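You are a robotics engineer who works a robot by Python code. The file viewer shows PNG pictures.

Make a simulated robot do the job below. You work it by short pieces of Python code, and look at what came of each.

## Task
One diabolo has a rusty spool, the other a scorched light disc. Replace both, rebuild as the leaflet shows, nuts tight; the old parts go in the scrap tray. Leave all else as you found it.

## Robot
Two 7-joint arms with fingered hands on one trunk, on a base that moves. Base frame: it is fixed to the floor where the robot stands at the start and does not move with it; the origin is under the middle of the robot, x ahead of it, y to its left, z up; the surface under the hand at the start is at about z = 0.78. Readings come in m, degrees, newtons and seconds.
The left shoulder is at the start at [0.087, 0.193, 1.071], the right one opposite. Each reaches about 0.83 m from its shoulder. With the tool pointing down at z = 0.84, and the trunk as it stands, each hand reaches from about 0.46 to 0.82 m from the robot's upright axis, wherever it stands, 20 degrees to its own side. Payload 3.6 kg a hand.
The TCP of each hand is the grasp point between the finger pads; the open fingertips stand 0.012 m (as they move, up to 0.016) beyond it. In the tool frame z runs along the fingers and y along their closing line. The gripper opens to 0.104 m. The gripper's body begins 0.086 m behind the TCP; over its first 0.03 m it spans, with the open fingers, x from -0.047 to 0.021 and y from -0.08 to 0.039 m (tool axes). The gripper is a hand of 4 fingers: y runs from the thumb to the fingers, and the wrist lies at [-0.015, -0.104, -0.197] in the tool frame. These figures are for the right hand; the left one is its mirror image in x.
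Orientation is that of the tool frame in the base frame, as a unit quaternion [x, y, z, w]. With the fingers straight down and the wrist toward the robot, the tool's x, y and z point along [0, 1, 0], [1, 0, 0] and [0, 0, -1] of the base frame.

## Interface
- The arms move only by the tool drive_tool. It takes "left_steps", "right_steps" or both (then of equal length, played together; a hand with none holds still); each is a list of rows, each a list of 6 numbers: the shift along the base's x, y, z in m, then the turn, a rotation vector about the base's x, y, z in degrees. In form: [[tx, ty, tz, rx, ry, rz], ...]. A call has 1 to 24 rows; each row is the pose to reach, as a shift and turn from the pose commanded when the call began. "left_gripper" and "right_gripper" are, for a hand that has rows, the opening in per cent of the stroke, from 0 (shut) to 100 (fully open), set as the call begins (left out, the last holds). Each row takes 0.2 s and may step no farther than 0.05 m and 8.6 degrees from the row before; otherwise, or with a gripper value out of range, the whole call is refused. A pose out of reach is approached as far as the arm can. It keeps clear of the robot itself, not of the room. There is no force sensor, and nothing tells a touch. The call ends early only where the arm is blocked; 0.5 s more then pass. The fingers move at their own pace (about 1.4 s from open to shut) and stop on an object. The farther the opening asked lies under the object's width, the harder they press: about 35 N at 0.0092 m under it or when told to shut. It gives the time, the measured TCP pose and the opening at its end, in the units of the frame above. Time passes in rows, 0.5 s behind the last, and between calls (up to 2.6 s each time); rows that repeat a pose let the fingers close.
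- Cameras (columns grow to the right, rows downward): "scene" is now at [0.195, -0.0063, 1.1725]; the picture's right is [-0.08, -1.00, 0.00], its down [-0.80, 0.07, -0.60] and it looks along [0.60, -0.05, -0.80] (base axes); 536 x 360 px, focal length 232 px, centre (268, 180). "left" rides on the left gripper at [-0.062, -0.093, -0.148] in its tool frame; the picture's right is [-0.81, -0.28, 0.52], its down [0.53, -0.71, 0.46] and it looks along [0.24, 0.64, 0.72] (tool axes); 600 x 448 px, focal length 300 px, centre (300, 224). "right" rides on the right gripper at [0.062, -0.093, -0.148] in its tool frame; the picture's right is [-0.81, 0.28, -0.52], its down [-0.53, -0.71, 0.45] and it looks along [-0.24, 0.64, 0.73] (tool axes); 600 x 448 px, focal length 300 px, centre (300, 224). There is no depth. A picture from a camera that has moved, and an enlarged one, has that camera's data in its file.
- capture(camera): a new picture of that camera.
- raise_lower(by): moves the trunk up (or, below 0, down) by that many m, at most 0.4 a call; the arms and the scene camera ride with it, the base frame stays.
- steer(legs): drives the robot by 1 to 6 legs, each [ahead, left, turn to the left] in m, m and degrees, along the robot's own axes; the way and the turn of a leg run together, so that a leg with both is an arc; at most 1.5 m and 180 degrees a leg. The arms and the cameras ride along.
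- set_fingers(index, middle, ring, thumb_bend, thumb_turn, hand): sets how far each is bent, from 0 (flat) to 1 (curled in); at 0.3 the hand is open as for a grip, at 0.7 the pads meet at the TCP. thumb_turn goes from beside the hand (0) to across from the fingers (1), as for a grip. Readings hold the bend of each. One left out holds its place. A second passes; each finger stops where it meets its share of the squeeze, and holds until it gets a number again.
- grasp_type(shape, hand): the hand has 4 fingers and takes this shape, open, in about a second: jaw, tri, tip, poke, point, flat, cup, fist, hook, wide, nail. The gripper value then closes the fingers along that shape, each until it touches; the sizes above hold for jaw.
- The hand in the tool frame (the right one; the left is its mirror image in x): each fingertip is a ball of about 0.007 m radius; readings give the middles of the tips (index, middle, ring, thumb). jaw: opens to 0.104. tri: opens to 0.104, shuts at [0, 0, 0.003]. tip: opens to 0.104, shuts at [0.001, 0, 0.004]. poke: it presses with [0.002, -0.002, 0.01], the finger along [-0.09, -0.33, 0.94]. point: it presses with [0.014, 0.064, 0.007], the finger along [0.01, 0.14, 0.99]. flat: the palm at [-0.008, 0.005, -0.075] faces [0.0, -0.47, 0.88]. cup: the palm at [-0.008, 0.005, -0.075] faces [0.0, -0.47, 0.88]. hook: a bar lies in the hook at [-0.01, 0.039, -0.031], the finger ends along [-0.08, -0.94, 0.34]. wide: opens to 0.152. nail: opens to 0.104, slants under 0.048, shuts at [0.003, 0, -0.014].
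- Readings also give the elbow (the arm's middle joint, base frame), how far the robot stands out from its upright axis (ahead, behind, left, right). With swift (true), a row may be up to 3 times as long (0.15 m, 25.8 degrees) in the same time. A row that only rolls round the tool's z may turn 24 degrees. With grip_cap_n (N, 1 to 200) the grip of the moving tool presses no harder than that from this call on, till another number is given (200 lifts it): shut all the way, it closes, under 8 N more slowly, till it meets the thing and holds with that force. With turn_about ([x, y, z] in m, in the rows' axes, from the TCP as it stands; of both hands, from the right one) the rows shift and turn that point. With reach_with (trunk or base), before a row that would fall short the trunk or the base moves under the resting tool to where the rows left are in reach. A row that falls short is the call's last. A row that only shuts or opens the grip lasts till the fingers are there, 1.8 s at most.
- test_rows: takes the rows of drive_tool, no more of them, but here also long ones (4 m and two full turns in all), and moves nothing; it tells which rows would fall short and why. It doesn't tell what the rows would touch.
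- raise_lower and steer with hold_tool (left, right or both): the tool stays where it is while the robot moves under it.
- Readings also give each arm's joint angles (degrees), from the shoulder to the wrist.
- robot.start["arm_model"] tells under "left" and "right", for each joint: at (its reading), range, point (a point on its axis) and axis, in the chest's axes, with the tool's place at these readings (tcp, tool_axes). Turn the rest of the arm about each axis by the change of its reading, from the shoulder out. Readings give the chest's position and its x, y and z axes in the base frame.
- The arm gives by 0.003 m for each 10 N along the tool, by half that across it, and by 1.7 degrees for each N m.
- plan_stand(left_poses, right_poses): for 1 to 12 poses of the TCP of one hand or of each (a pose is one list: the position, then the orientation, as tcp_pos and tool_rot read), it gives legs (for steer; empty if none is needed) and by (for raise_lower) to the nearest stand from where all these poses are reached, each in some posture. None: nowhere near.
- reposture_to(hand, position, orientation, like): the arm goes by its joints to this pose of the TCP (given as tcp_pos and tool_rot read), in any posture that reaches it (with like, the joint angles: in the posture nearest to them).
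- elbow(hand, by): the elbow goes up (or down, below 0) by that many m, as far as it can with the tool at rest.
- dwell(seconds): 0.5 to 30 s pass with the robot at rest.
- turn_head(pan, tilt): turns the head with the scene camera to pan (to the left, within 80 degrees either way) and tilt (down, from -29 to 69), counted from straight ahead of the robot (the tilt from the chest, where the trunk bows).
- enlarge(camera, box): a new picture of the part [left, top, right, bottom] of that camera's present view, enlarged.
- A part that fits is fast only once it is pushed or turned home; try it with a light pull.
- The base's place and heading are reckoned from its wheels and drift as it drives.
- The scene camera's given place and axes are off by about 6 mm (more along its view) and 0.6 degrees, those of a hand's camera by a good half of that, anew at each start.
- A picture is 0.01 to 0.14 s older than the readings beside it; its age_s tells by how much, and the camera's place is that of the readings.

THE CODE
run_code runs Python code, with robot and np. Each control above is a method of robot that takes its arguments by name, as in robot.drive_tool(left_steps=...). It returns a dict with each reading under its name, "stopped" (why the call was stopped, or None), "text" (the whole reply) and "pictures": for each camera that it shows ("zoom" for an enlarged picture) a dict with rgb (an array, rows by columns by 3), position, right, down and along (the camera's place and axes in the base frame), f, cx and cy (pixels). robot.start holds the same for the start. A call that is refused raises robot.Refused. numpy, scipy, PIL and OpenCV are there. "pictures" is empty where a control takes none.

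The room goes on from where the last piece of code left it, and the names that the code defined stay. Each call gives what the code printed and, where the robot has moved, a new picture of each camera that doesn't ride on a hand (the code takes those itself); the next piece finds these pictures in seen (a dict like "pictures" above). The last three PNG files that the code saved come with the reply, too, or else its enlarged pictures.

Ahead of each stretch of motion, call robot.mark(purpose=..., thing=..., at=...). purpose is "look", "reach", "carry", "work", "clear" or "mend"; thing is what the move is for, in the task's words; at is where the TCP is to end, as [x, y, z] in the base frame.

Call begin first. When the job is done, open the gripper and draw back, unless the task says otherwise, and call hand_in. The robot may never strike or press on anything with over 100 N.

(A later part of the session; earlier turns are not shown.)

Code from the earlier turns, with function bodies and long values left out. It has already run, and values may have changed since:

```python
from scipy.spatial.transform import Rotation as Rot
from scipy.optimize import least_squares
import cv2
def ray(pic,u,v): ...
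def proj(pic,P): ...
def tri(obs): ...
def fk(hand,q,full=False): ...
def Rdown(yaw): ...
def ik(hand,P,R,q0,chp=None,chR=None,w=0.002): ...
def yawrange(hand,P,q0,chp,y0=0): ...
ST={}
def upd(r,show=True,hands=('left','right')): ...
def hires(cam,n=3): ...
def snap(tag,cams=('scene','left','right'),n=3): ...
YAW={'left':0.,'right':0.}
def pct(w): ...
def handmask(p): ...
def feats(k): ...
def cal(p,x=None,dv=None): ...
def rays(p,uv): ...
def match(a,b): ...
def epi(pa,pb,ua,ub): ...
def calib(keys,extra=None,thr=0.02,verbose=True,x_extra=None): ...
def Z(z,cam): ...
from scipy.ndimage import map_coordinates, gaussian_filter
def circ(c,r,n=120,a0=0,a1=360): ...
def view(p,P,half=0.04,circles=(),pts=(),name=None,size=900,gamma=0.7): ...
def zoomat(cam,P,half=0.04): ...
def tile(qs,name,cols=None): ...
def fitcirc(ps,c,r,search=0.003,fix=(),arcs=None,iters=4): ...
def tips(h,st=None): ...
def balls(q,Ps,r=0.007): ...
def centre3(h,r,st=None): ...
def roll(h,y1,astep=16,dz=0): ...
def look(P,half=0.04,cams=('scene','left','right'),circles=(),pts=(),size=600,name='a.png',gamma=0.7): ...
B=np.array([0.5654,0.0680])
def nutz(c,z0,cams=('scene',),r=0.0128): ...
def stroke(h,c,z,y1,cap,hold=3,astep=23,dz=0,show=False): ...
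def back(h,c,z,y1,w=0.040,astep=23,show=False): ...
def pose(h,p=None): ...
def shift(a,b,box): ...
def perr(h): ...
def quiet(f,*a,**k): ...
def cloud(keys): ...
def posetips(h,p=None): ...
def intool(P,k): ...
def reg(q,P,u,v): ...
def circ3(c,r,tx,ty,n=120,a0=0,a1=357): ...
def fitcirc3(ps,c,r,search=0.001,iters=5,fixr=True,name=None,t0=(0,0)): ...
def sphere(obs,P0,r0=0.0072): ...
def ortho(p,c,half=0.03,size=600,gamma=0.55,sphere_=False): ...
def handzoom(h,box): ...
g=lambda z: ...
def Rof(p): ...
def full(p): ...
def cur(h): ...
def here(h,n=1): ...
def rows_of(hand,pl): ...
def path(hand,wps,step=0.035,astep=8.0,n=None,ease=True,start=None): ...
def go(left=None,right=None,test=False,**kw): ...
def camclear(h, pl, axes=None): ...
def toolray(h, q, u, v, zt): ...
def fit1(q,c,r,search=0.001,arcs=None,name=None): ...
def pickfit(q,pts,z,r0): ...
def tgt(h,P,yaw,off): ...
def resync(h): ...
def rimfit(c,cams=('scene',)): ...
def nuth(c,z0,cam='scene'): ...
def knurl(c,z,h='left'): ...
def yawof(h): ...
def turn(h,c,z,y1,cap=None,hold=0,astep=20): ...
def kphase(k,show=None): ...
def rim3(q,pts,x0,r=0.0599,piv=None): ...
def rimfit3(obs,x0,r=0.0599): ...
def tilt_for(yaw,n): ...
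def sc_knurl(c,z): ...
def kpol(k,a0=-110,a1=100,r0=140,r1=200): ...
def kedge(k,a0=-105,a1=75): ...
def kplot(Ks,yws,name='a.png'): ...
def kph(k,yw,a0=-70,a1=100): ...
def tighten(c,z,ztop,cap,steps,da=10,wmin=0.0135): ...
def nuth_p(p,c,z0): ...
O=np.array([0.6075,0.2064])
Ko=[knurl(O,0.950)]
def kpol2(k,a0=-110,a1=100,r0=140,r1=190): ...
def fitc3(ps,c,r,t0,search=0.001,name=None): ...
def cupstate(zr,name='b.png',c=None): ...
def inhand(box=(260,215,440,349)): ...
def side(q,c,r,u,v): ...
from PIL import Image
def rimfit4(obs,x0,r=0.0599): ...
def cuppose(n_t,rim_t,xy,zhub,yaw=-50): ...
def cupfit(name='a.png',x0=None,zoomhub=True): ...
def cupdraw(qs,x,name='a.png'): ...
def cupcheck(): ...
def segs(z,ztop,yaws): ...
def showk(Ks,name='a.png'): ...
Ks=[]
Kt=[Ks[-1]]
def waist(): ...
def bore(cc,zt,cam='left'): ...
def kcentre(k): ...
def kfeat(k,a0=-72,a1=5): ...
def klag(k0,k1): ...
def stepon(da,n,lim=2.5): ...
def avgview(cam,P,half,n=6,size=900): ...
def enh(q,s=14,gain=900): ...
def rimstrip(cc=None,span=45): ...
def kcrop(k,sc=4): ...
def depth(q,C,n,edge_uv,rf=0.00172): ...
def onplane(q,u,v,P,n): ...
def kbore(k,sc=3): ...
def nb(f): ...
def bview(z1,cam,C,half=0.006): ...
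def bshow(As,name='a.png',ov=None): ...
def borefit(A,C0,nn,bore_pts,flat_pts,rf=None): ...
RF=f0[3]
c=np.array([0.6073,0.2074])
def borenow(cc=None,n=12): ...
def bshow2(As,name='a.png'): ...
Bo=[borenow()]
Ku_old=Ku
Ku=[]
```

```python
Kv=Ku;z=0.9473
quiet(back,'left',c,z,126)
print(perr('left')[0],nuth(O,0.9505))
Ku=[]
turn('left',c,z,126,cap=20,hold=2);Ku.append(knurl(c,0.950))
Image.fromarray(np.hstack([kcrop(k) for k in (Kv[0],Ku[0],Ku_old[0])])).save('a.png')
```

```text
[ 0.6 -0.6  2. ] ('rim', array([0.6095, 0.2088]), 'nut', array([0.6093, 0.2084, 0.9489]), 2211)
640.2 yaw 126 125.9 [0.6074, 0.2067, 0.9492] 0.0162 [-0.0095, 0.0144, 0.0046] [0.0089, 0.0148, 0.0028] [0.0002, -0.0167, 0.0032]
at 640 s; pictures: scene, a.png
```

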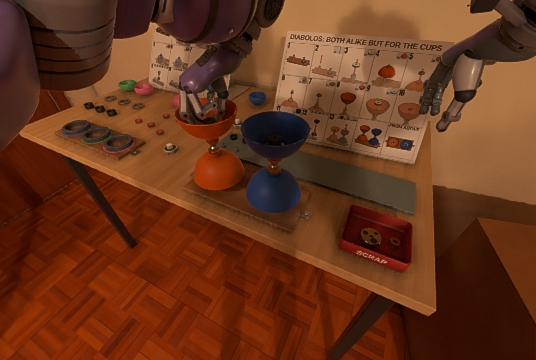

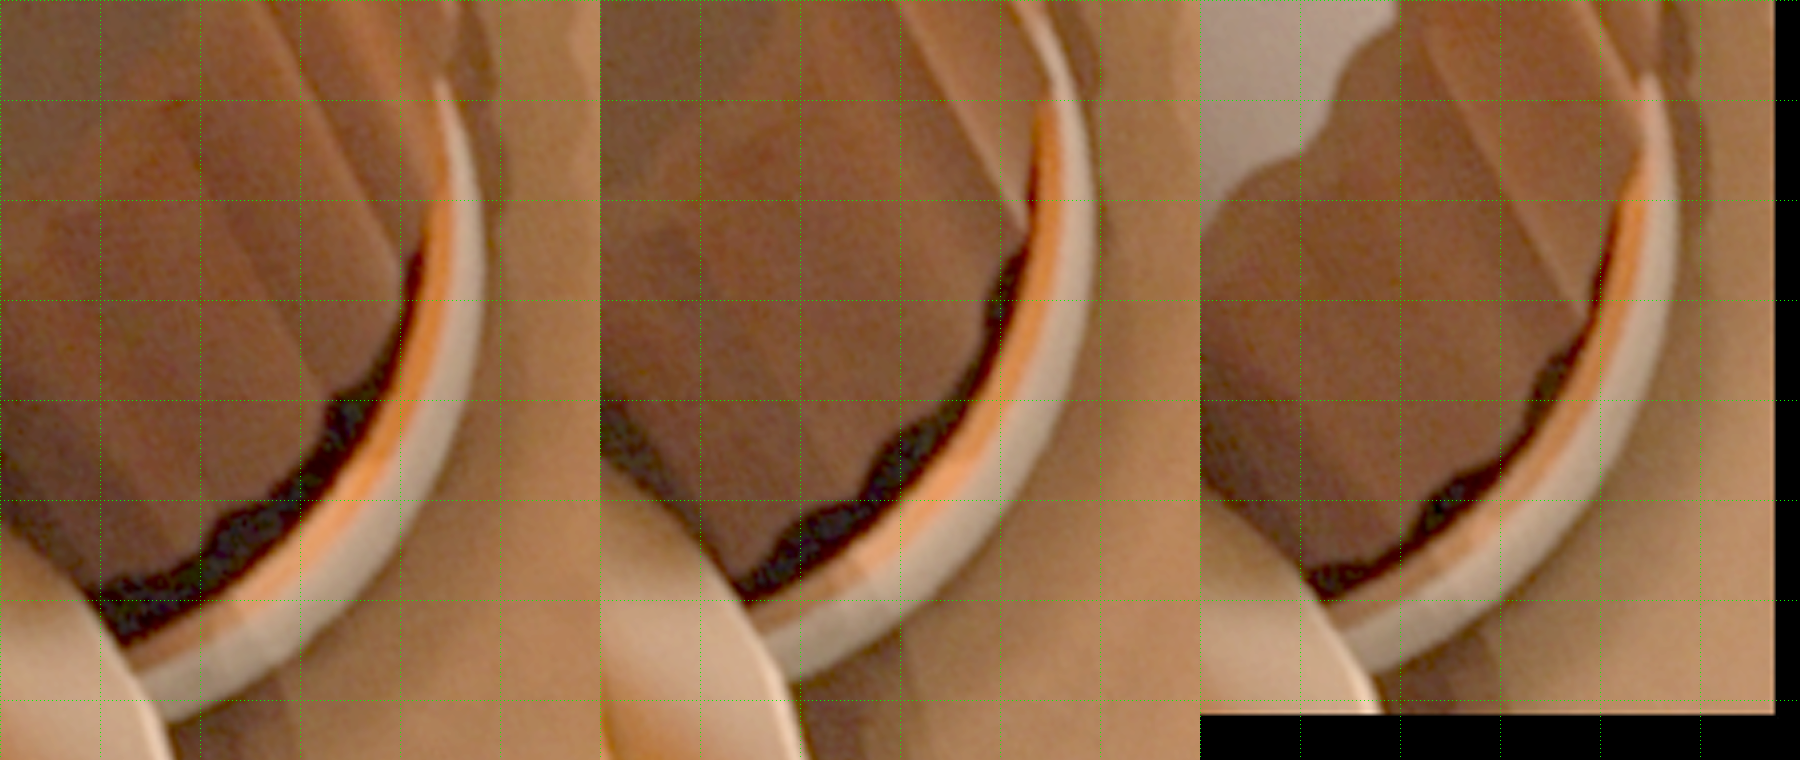

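```python
def feel(da,n,lim1=3.0,lim2=4.5):
    prev=0
    for i in range(n):
        turn('left',c,z,YAW['left']-da);Ku.append(knurl(c,ZT));L=klag(Ku[-2],Ku[-1]);L=[l for l in L if -4<l[0]<da+4] or L
        print('    lag',[(float(x),float(y)) for x,y in L[:2]],[int(v) for v in kcentre(Ku[-1])])
        f=ST['left_fingertips']
        if abs(L[0][0])>lim1 or L[0][0]+prev>lim2 or L[0][1]<0.5 or ST['left_gripper_width']<0.0138 or abs(f[3][0])>0.0035 or f[3][1]>-0.014 or f[0][1]<0.0105: print('stop');return False
        prev=L[0][0]
    return True
ZT=0.950
ok=feel(20,2,lim1=4,lim2=6)
if ok: ok=feel(6,14)
showk(Ku[-4:])
```

```text
640.9 yaw 106.0 106.1 [0.6079, 0.205, 0.9494] 0.0162 [-0.0095, 0.0144, 0.0046] [0.0089, 0.0148, 0.0028] [0.0002, -0.0167, 0.0032]
    lag [(1.25, 0.89), (16.5, 0.43)] [273, 242]
641.6 yaw 86.0 85.8 [0.6077, 0.2054, 0.9494] 0.0163 [-0.0077, 0.0145, 0.0043] [0.0091, 0.0144, 0.003] [-0.0012, -0.0166, 0.0024]
    lag [(-0.25, 0.92), (14.75, 0.52)] [269, 251]
642.2 yaw 80.0 80.2 [0.6073, 0.2058, 0.9485] 0.0162 [-0.0085, 0.0151, 0.0044] [0.0097, 0.0151, 0.004] [0.0006, -0.0174, 0.0022]
    lag [(-1.0, 0.9)] [243, 220]
642.8 yaw 74.0 73.8 [0.6071, 0.2066, 0.9483] 0.0163 [-0.0085, 0.0151, 0.0044] [0.0097, 0.0151, 0.004] [0.0006, -0.0174, 0.0022]
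    lag [(-0.25, 0.96)] [259, 231]
643.4 yaw 68.0 68.0 [0.6073, 0.2065, 0.9482] 0.0163 [-0.0085, 0.0151, 0.0044] [0.0097, 0.0151, 0.004] [0.0006, -0.0174, 0.0022]
    lag [(-0.25, 0.95)] [256, 229]
644.0 yaw 62.0 62.2 [0.6076, 0.2065, 0.9479] 0.0157 [-0.01, 0.0137, 0.0041] [0.0097, 0.0151, 0.004] [0.0003, -0.0182, 0.0027]
    lag [(-1.0, 0.92)] [271, 243]
644.5 yaw 56.0 56.0 [0.6067, 0.2059, 0.948] 0.0157 [-0.01, 0.0137, 0.0041] [0.0097, 0.0151, 0.004] [0.0003, -0.0182, 0.0027]
    lag [(-0.25, 0.94)] [269, 235]
645.2 yaw 50.0 50.1 [0.6084, 0.2055, 0.9484] 0.0157 [-0.01, 0.0137, 0.0041] [0.0097, 0.0151, 0.004] [0.0003, -0.0182, 0.0027]
    lag [(0.0, 0.93)] [270, 232]
646.0 yaw 44.0 44.1 [0.608, 0.2053, 0.9485] 0.0157 [-0.0082, 0.0146, 0.0042] [0.0097, 0.0151, 0.004] [0.0003, -0.0182, 0.0027]
    lag [(3.0, 0.91)] [270, 253]
646.5 yaw 38.0 37.8 [0.608, 0.2058, 0.9484] 0.0157 [-0.0082, 0.0146, 0.0042] [0.009, 0.0141, 0.0037] [-0.0014, -0.017, 0.0032]
    lag [(0.75, 0.9)] [251, 247]
647.1 yaw 32.0 32.3 [0.6072, 0.2059, 0.9474] 0.0157 [-0.0082, 0.0146, 0.0042] [0.009, 0.0141, 0.0037] [-0.0014, -0.017, 0.0032]
    lag [(0.75, 0.95)] [236, 231]
647.8 yaw 26.0 26.2 [0.6073, 0.2062, 0.9473] 0.0157 [-0.0082, 0.0146, 0.0042] [0.009, 0.0141, 0.0037] [-0.0014, -0.017, 0.0032]
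    lag [(0.75, 0.91)] [246, 235]
648.4 yaw 20.0 20.4 [0.6075, 0.2061, 0.9473] 0.0156 [-0.0075, 0.0142, 0.0039] [0.009, 0.0141, 0.0037] [-0.0005, -0.0179, 0.0031]
    lag [(-2.25, 0.85)] [250, 256]
648.9 yaw 14.0 14.1 [0.607, 0.2056, 0.9473] 0.0156 [-0.0075, 0.0142, 0.0039] [0.009, 0.0141, 0.0037] [-0.0005, -0.0179, 0.0031]
    lag [(0.0, 0.94)] [240, 255]
649.4 yaw 8.0 8.1 [0.6082, 0.2051, 0.9474] 0.0156 [-0.0075, 0.0142, 0.0039] [0.009, 0.0141, 0.0037] [-0.0005, -0.0179, 0.0031]
    lag [(0.25, 0.94)] [264, 218]
649.9 yaw 2.0 2.1 [0.6084, 0.2047, 0.9474] 0.0156 [-0.0075, 0.0142, 0.0039] [0.009, 0.0141, 0.0037] [-0.0005, -0.0179, 0.0031]
    lag [(-0.5, 0.92)] [260, 246]
at 650 s; pictures: scene, a.png, b.png
```

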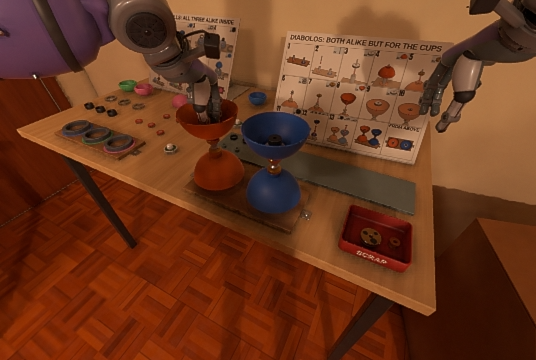

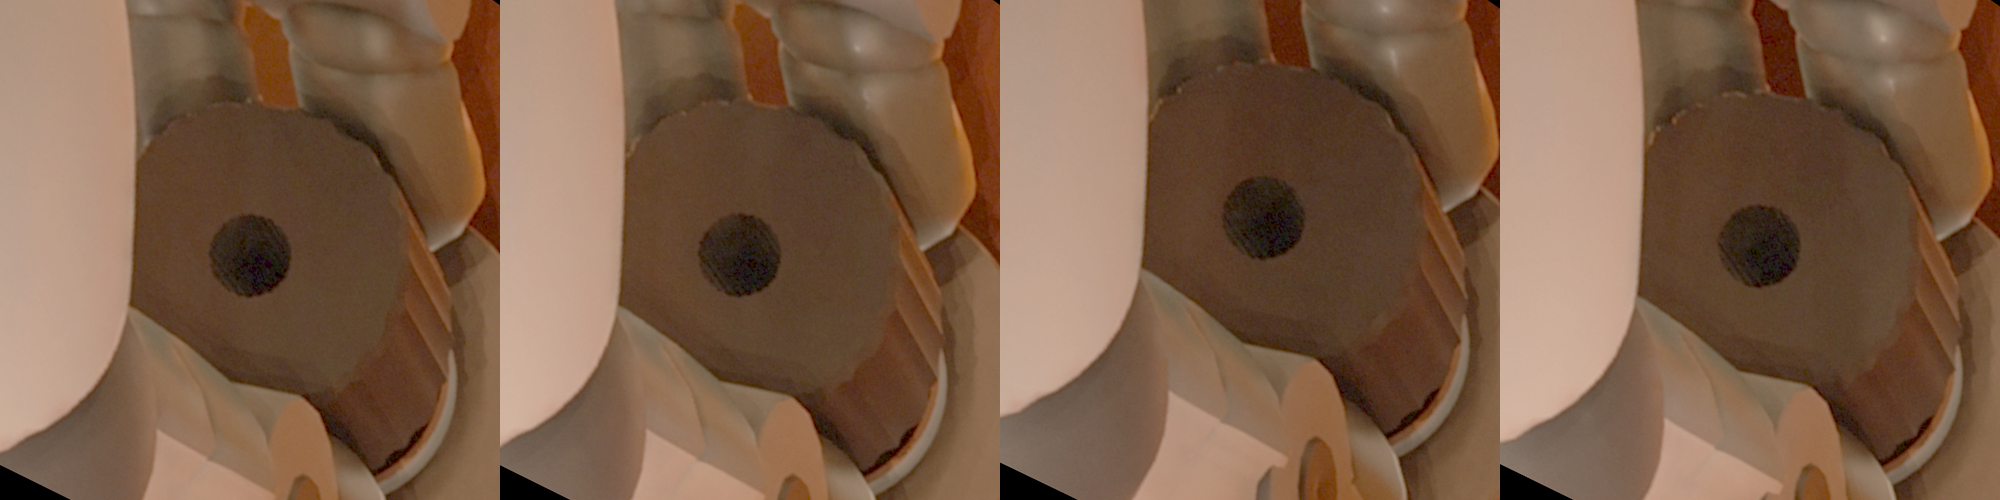

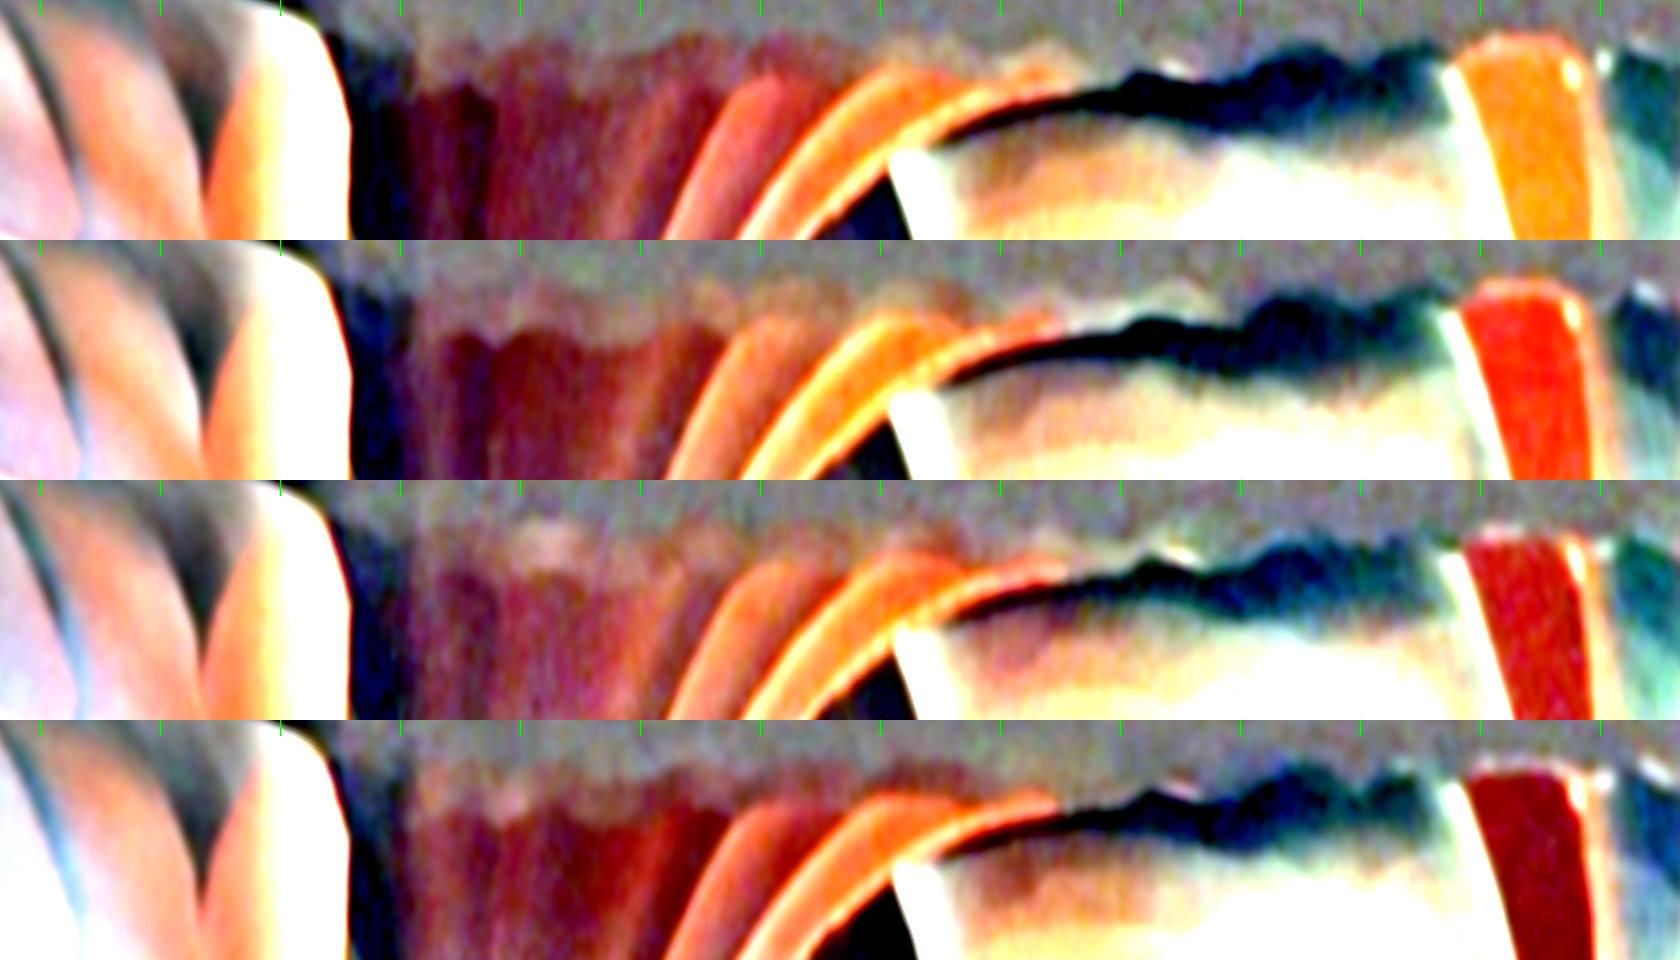

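```python
def rim2(cc,x0=None,name='a.png',half=0.075,n=4,rin=None,rout=None):
    A=avgview('scene',[*cc,0.955],half,n=n,size=1000);im=gaussian_filter(A['f32'],(1.2,1.2,0));sc=A['f']/np.linalg.norm(np.r_[cc,0.97]-A['position'])
    x=np.r_[cc,0.9706,0,0,0.0595,0.0575] if x0 is None else x0.copy()
    if rout: x[5]=rout;x[6]=rin
    av=np.degrees(np.arctan2(cc[1]-A['position'][1],cc[0]-A['position'][0]))
    segs=[(5,av-95,av+95),(6,av+130,av+230)]
    for it in range(5):
        obs=[]
        for k,a0,a1 in segs:
            uv=proj(A,circ3(x[:3],x[k],x[3],x[4],150,a0,a1));t=np.gradient(uv,axis=0);t/=np.linalg.norm(t,axis=1)[:,None];nn=np.c_[t[:,1],-t[:,0]]
            S=sc*(0.003,0.002,0.001,0.0006,0.0006)[it];ss=np.linspace(-S,S,61);Q=uv[:,None,:]+ss[None,:,None]*nn[:,None,:]
            val=np.stack([map_coordinates(im[...,j],[Q[...,1]-.5,Q[...,0]-.5],order=1,mode='nearest') for j in range(3)],-1)
            g=np.linalg.norm(np.gradient(val,axis=1),axis=2);i=g.argmax(1);ok=(i>0)&(i<60)&(g.max(1)>0.4*np.median(g.max(1)))
            obs.append((k,a0,a1,ok,Q[np.arange(150),i],nn))
        m=5 if rout else 7
        def f(y):
            xx=np.r_[y,x[m:]]
            r_=[(np.sum((proj(A,circ3(xx[:3],xx[k],xx[3],xx[4],150,a0,a1))-q)*nn,1)/sc*1e3)[ok] for k,a0,a1,ok,q,nn in obs]
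            piv=xx[:3]-Rot.from_rotvec([xx[3],xx[4],0]).apply([0,0,0.1256])
            return np.concatenate(r_+[(piv[:2]-cc)*1e3*3])
        s=least_squares(f,x[:m],loss='cauchy',f_scale=0.15,x_scale=[.001,.001,.001,.01,.01,.001,.001][:m]);x[:m]=s.x
    o=(255*(A['f32']/255)**0.6).astype(np.uint8).copy()
    for k,a0,a1 in segs:
        for u,v in proj(A,circ3(x[:3],x[k],x[3],x[4],50,a0,a1)): cv2.circle(o,(int(u),int(v)),1,(0,255,0),-1)
    if name: Image.fromarray(o).save(name)
    print('rim',x[:3].round(4),'lean',np.degrees(x[3:5]).round(2),'r',x[5:].round(5),'res',np.median(abs(s.fun)).round(2));return x,A
xb,Ab_=rim2(np.array(B),name='b.png')
xo,Ao_=rim2(np.array(O),name='a.png',rout=xb[5],rin=xb[6])
```

```text
rim [0.5652 0.0674 0.971 ] lean [ 0.21 -0.07] r [0.0597 0.0568] res 0.08
rim [0.6077 0.2069 0.9708] lean [-0.2   0.09] r [0.0597 0.0568] res 0.1
at 650 s; pictures: b.png, a.png
```

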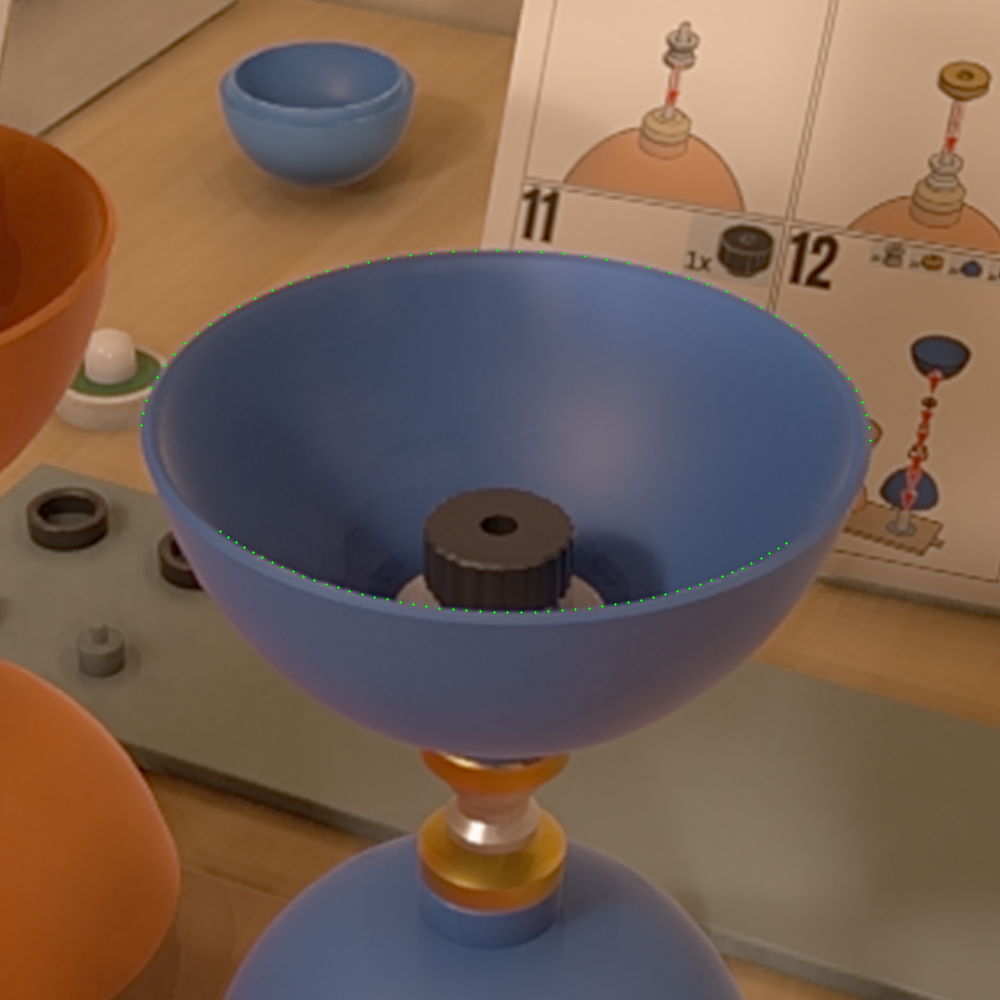

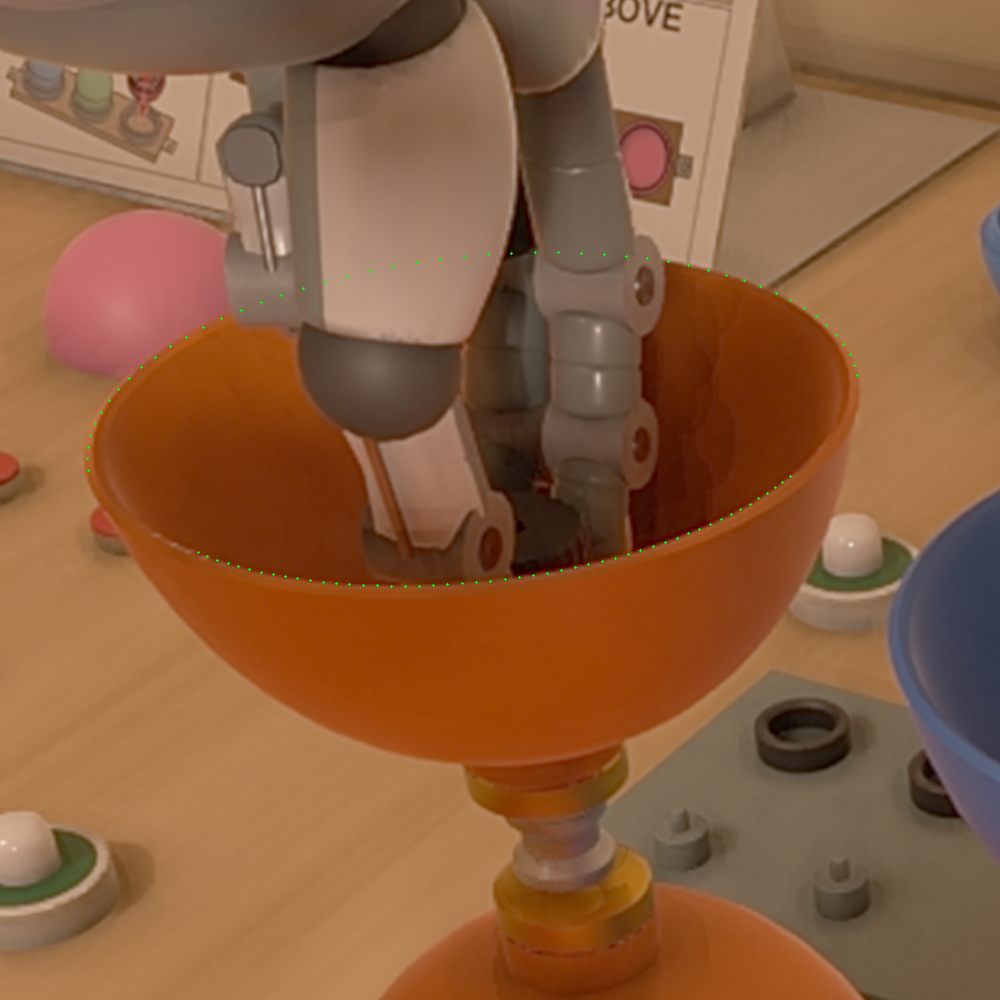

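```python
robot.mark(purpose='clear',thing='orange diabolo nut',at=[0.609,0.222,1.025])
p=cur('left')
pl=[p,p]+[np.r_[c,0.957,2],np.r_[c,0.98,2],np.r_[c[0]+0.001,c[1]+0.005,1.005,2],np.r_[c[0]+0.002,c[1]+0.015,1.025,2]]
quiet(go,left=pl,lg=pct(0.042),show=False)
xo,Ao_=rim2(np.array(O),name='c.png',rout=xb[5],rin=xb[6])
no=Rot.from_rotvec([xo[3],xo[4],0]).apply([0,0,1]);Co0=xo[:3]-0.0208*no
qs=look(Co0,0.03,cams=('scene','left'),size=800,name='b.png',gamma=0.5)
A2o=avgview('left',Co0,0.007,n=8,size=700);bshow([A2o])
```

```text
rim [0.6074 0.2068 0.9709] lean [ 0.19 -0.03] r [0.0597 0.0568] res 0.1
at 653 s; pictures: scene, c.png, b.png, a.png
```

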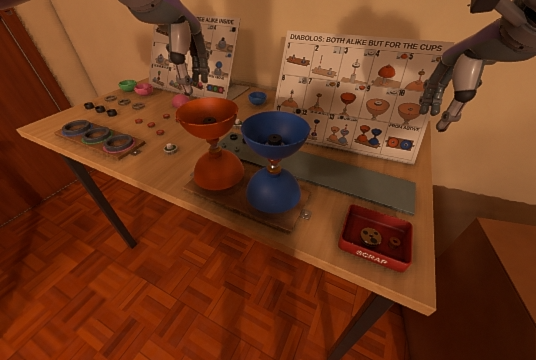

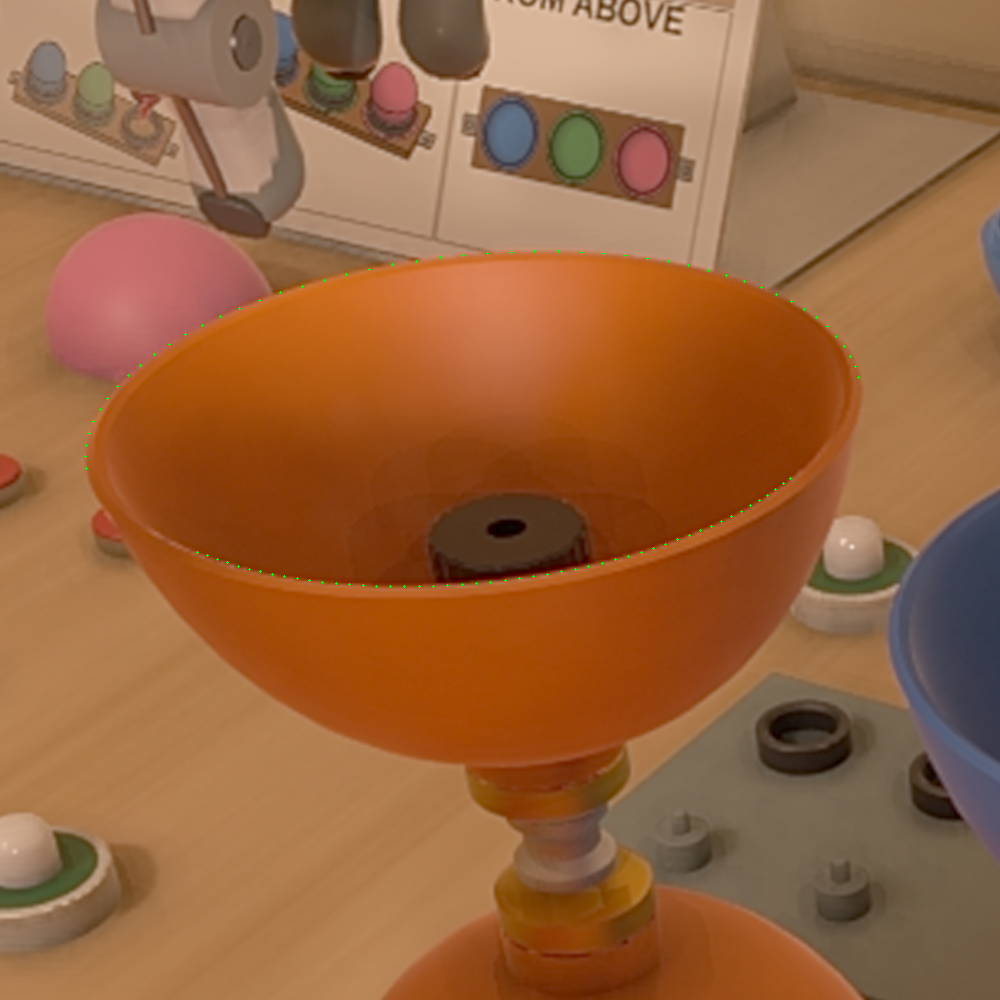

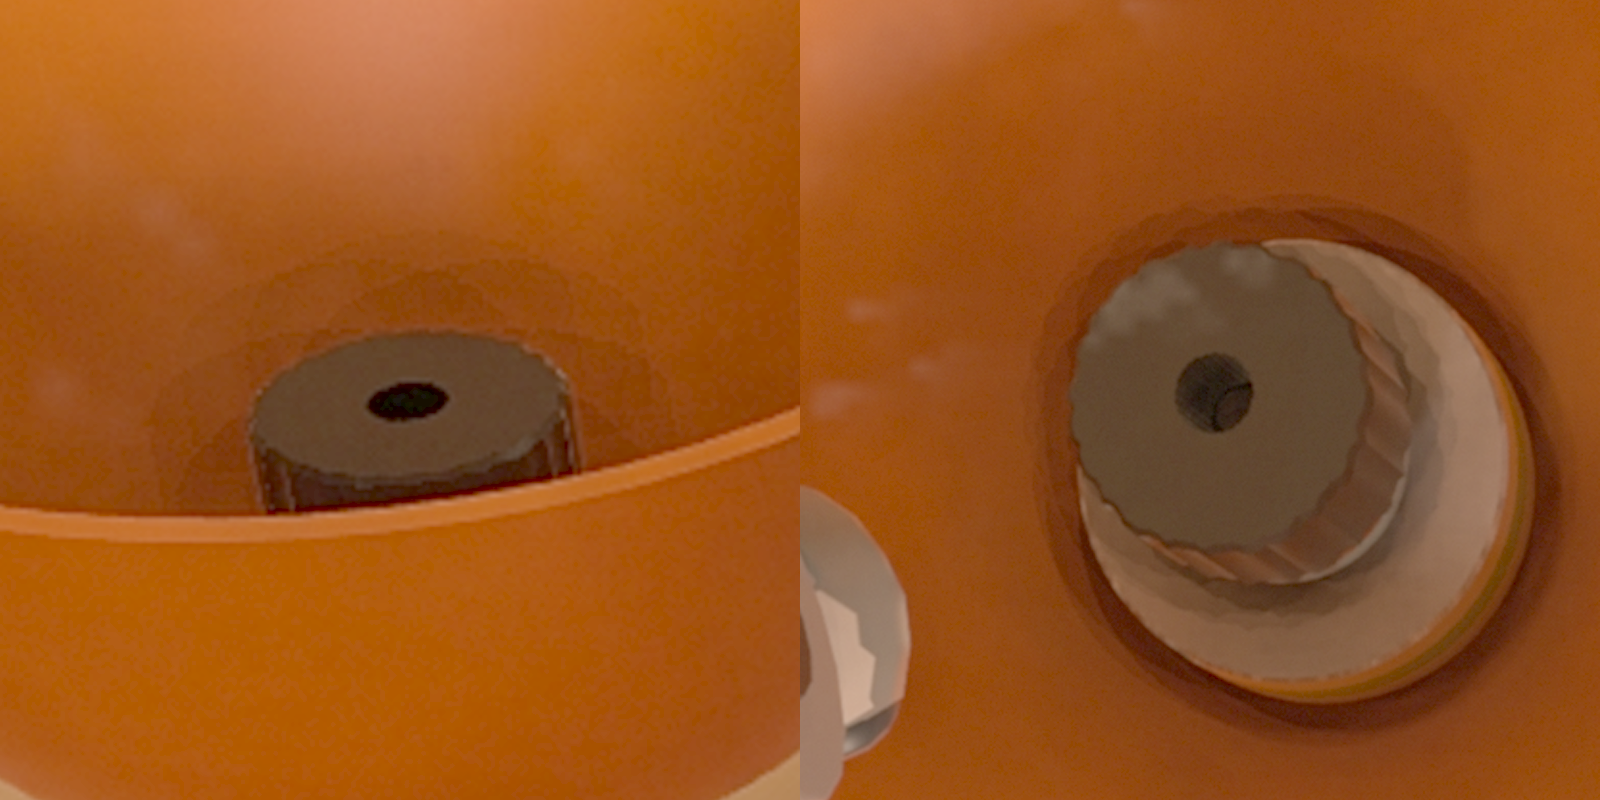

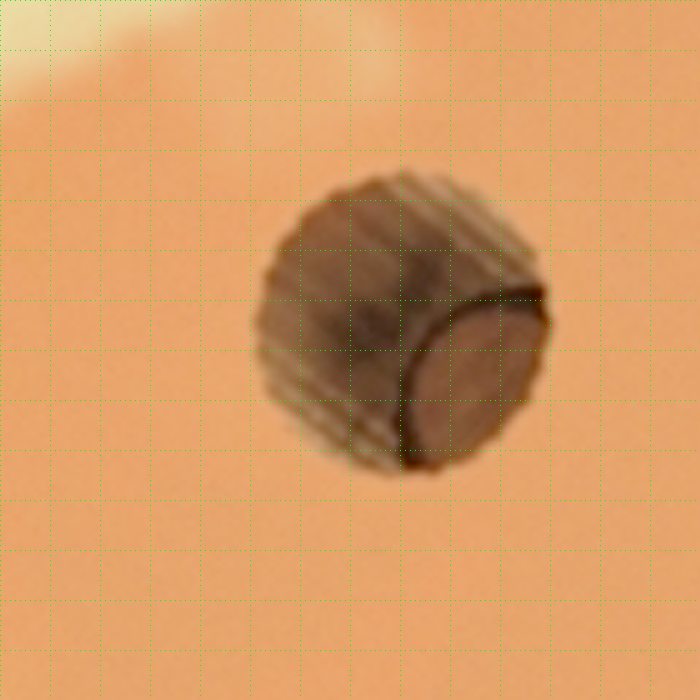

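```python
bp=[(255,322),(272,255),(330,195),(405,172),(470,190),(525,240),(552,320),(535,385),(490,445),(410,477),(335,455),(272,392)]
fp=[(420,455),(411,400),(422,360),(448,328),(490,305),(530,308)]
f3=borefit(A2o,Co0,no,bp,fp);f3=borefit(A2o,Co0,no,bp,fp,RF)
def nutz(A,x):
    nn=Rot.from_rotvec([x[3],x[4],0]).apply([0,0,1]);C0=x[:3]-0.0208*nn
    u,v=proj(A,C0);u,v=int(u),int(v);g=gaussian_filter(A['f32'].sum(2),1.0)[v-22:v+23,u-35:u+36]
    thr=(np.percentile(g,4)+np.percentile(g,70))/2;w=np.clip((thr-g)/(thr-g.min())*3+0.5,0,1)
    n_,lab=cv2.connectedComponents((w>0).astype(np.uint8));w=w*(lab==lab.flat[g.argmin()])
    vv,uu=np.mgrid[v-22:v+23,u-35:u+36];uc,vc=(w*uu).sum()/w.sum()+.5,(w*vv).sum()/w.sum()+.5
    o,d=ray(A,uc,vc);M=np.c_[d,nn];s=np.linalg.lstsq(M,x[:3]-o,rcond=None)[0]
    return round(s[1]*1e3,2),round(np.linalg.norm(M@s-(x[:3]-o))*1e3,2)
for i in range(2):
    xo,Ao_=rim2(np.array(O),name=None,rout=xb[5],rin=xb[6]);print('orange nut below rim',nutz(Ao_,xo))
    xb2,Ab_=rim2(np.array(B),name=None,rout=xb[5],rin=xb[6]);print('blue nut below rim',nutz(Ab_,xb2))
print(nuth(O,0.95),nuth(B,0.95))
A2b=avgview('left',[*B,0.95],0.007,n=8,size=700);bshow([A2o,A2b],ov=None)
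```

```text
rb 3.30 d 6.78 rf 2.25 angle 24.6 [-0.01 -0.03 -0.01 -0.    0.06 -0.01]
rb 3.30 d 5.97 rf 1.95 angle 24.6 [ 0.16 -0.03 -0.07 -0.06  0.09  0.16]
rim [0.6075 0.2069 0.9709] lean [ 0.18 -0.01] r [0.0597 0.0568] res 0.1
orange nut below rim (np.float64(21.05), np.float64(0.6))
rim [0.5653 0.0675 0.9709] lean [ 0.23 -0.06] r [0.0597 0.0568] res 0.08
blue nut below rim (np.float64(20.89), np.float64(0.55))
rim [0.6074 0.2068 0.9709] lean [ 0.19 -0.02] r [0.0597 0.0568] res 0.11
orange nut below rim (np.float64(21.04), np.float64(0.53))
rim [0.5653 0.0675 0.9709] lean [ 0.23 -0.06] r [0.0597 0.0568] res 0.08
blue nut below rim (np.float64(20.91), np.float64(0.53))
('rim', array([0.6073, 0.2066]), 'nut', array([0.6075, 0.2063, 0.95  ]), 2080) ('rim', array([0.5654, 0.0674]), 'nut', array([0.5653, 0.0681, 0.95  ]), 2228)
code267:10: RuntimeWarning: invalid value encountered in divide
  f=A['f32'];im=((f/np.percentile(f,95)).clip(0,1)**0.6*235).astype(np.uint8).copy()
code267:10: RuntimeWarning: invalid value encountered in cast
  f=A['f32'];im=((f/np.percentile(f,95)).clip(0,1)**0.6*235).astype(np.uint8).copy()
at 653 s; pictures: a.png
```

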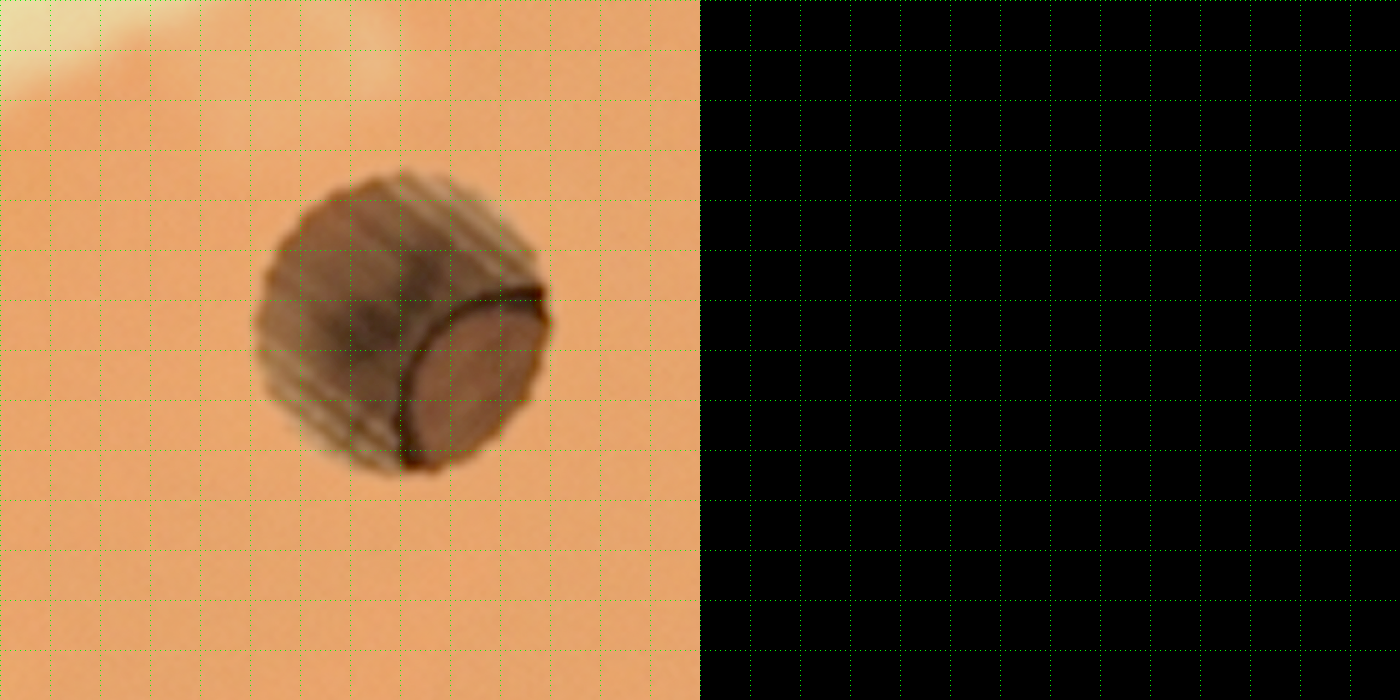

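```python
robot.mark(purpose='work',thing='orange diabolo nut',at=[0.6078,0.2068,0.9475])
c=np.array([0.6080,0.2068]);z=0.9473
pl=[np.r_[0.6088,0.214,1.008,2],np.r_[c[0],c[1]+0.001,0.985,2],np.r_[c,0.962,2],np.r_[c,0.951,2],np.r_[c,z,2]]
quiet(go,left=pl,lg=pct(0.040),show=False)
def knurl2(c,zt,n=3):
    return {'ov':np.mean([knurl(c,zt)['ov'].astype(float) for i in range(n)],0).astype(np.uint8)}
Kw=[knurl2(c,ZT)]
turn('left',c,z,2,cap=20,hold=2);Kw.append(knurl2(c,ZT));print(klag(Kw[0],Kw[1]))
def feel2(K,cc,da,n,lim=2.4,ref=1):
    for i in range(n):
        turn('left',c,z,YAW['left']-da);K.append(knurl2(c,ZT))
        L=[l for l in klag(K[-2],K[-1]) if -5<l[0]<da+4][:1];Lc=[l for l in klag(K[ref],K[-1]) if -5<l[0]<13][:1]
        xr=rim2(np.array(cc),name=None,rout=xb[5],rin=xb[6],n=1)[0]
        print('    step lag',[(float(x),float(y)) for x,y in L],'total',[(float(x),float(y)) for x,y in Lc])
        f=ST['left_fingertips']
        if not L or not Lc or Lc[0][0]>lim or L[0][1]<0.5 or ST['left_gripper_width']<0.0138 or abs(f[3][0])>0.0035 or f[3][1]>-0.014 or f[0][1]<0.0105: print('stop');return False
    return True
feel2(Kw,O,6,5)
showk(Kw[-4:])
```

```text
655.6 yaw 2 1.9 [0.6072, 0.2051, 0.9489] 0.0154 [-0.0089, 0.0138, 0.0046] [0.009, 0.0137, 0.004] [-0.0006, -0.0191, 0.0031]
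[(np.float64(-0.25), np.float64(0.64)), (np.float64(14.75), np.float64(0.49))]
656.3 yaw -4.0 -4.0 [0.6077, 0.2047, 0.9478] 0.0148 [-0.0086, 0.0131, 0.005] [0.0103, 0.014, 0.0029] [-0.0018, -0.0199, 0.0033]
rim [0.6058 0.2063 0.9709] lean [ 0.19 -0.76] r [0.0597 0.0568] res 0.1
    step lag [(4.0, 0.94)] total [(4.0, 0.94)]
stop
at 656 s; pictures: scene, a.png, b.png
```

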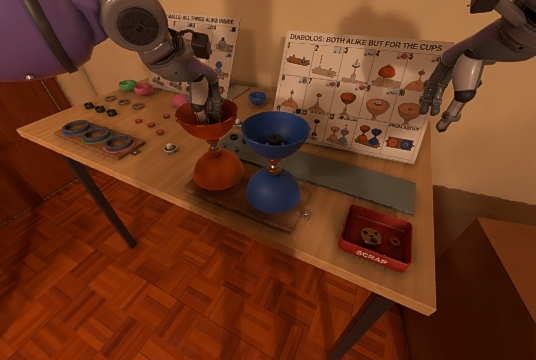

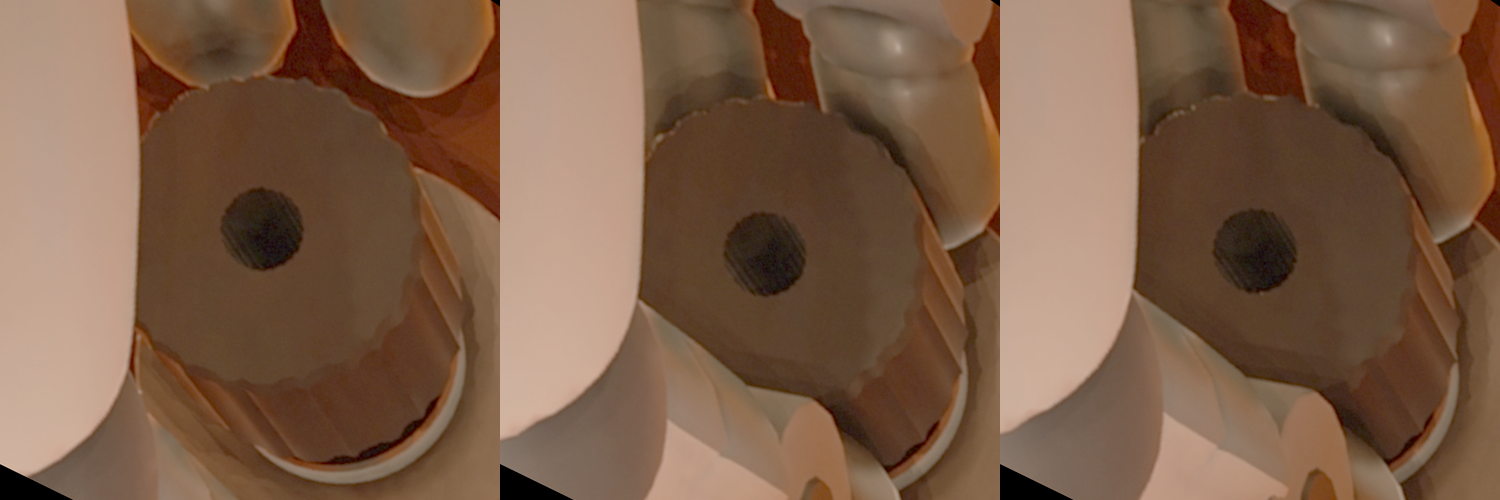

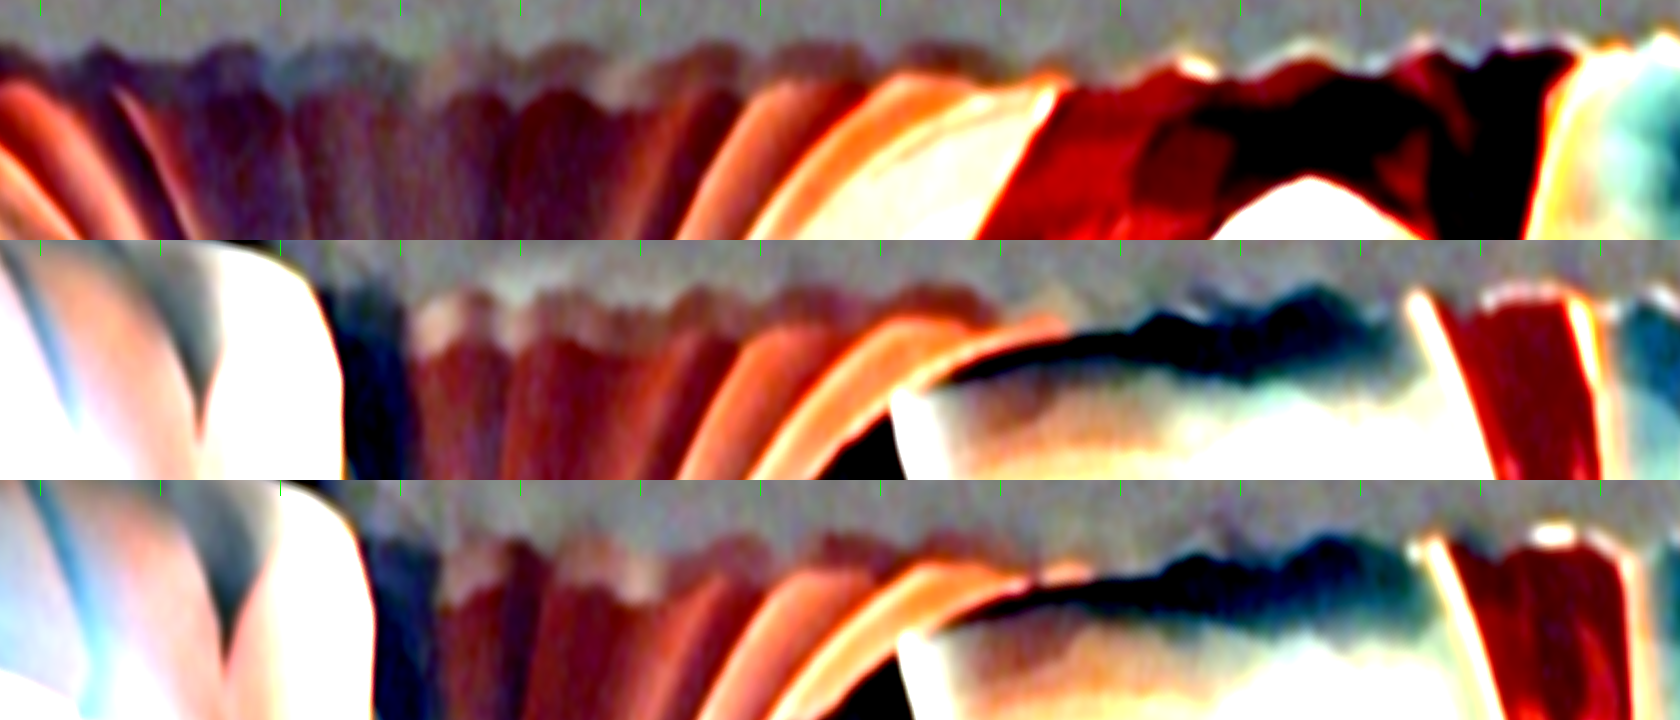

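```python
feel2(Kw,O,5,1)
showk(Kw[-3:])
```

```text
657.0 yaw -9.0 -8.9 [0.6075, 0.2047, 0.9477] 0.0144 [-0.0104, 0.0137, 0.0046] [0.0092, 0.0137, 0.0035] [-0.0015, -0.0181, 0.0027]
rim [0.606  0.2066 0.9709] lean [ 0.15 -0.67] r [0.0597 0.0568] res 0.12
    step lag [(0.5, 0.95)] total [(4.5, 0.92)]
stop
at 657 s; pictures: scene, a.png, b.png
```

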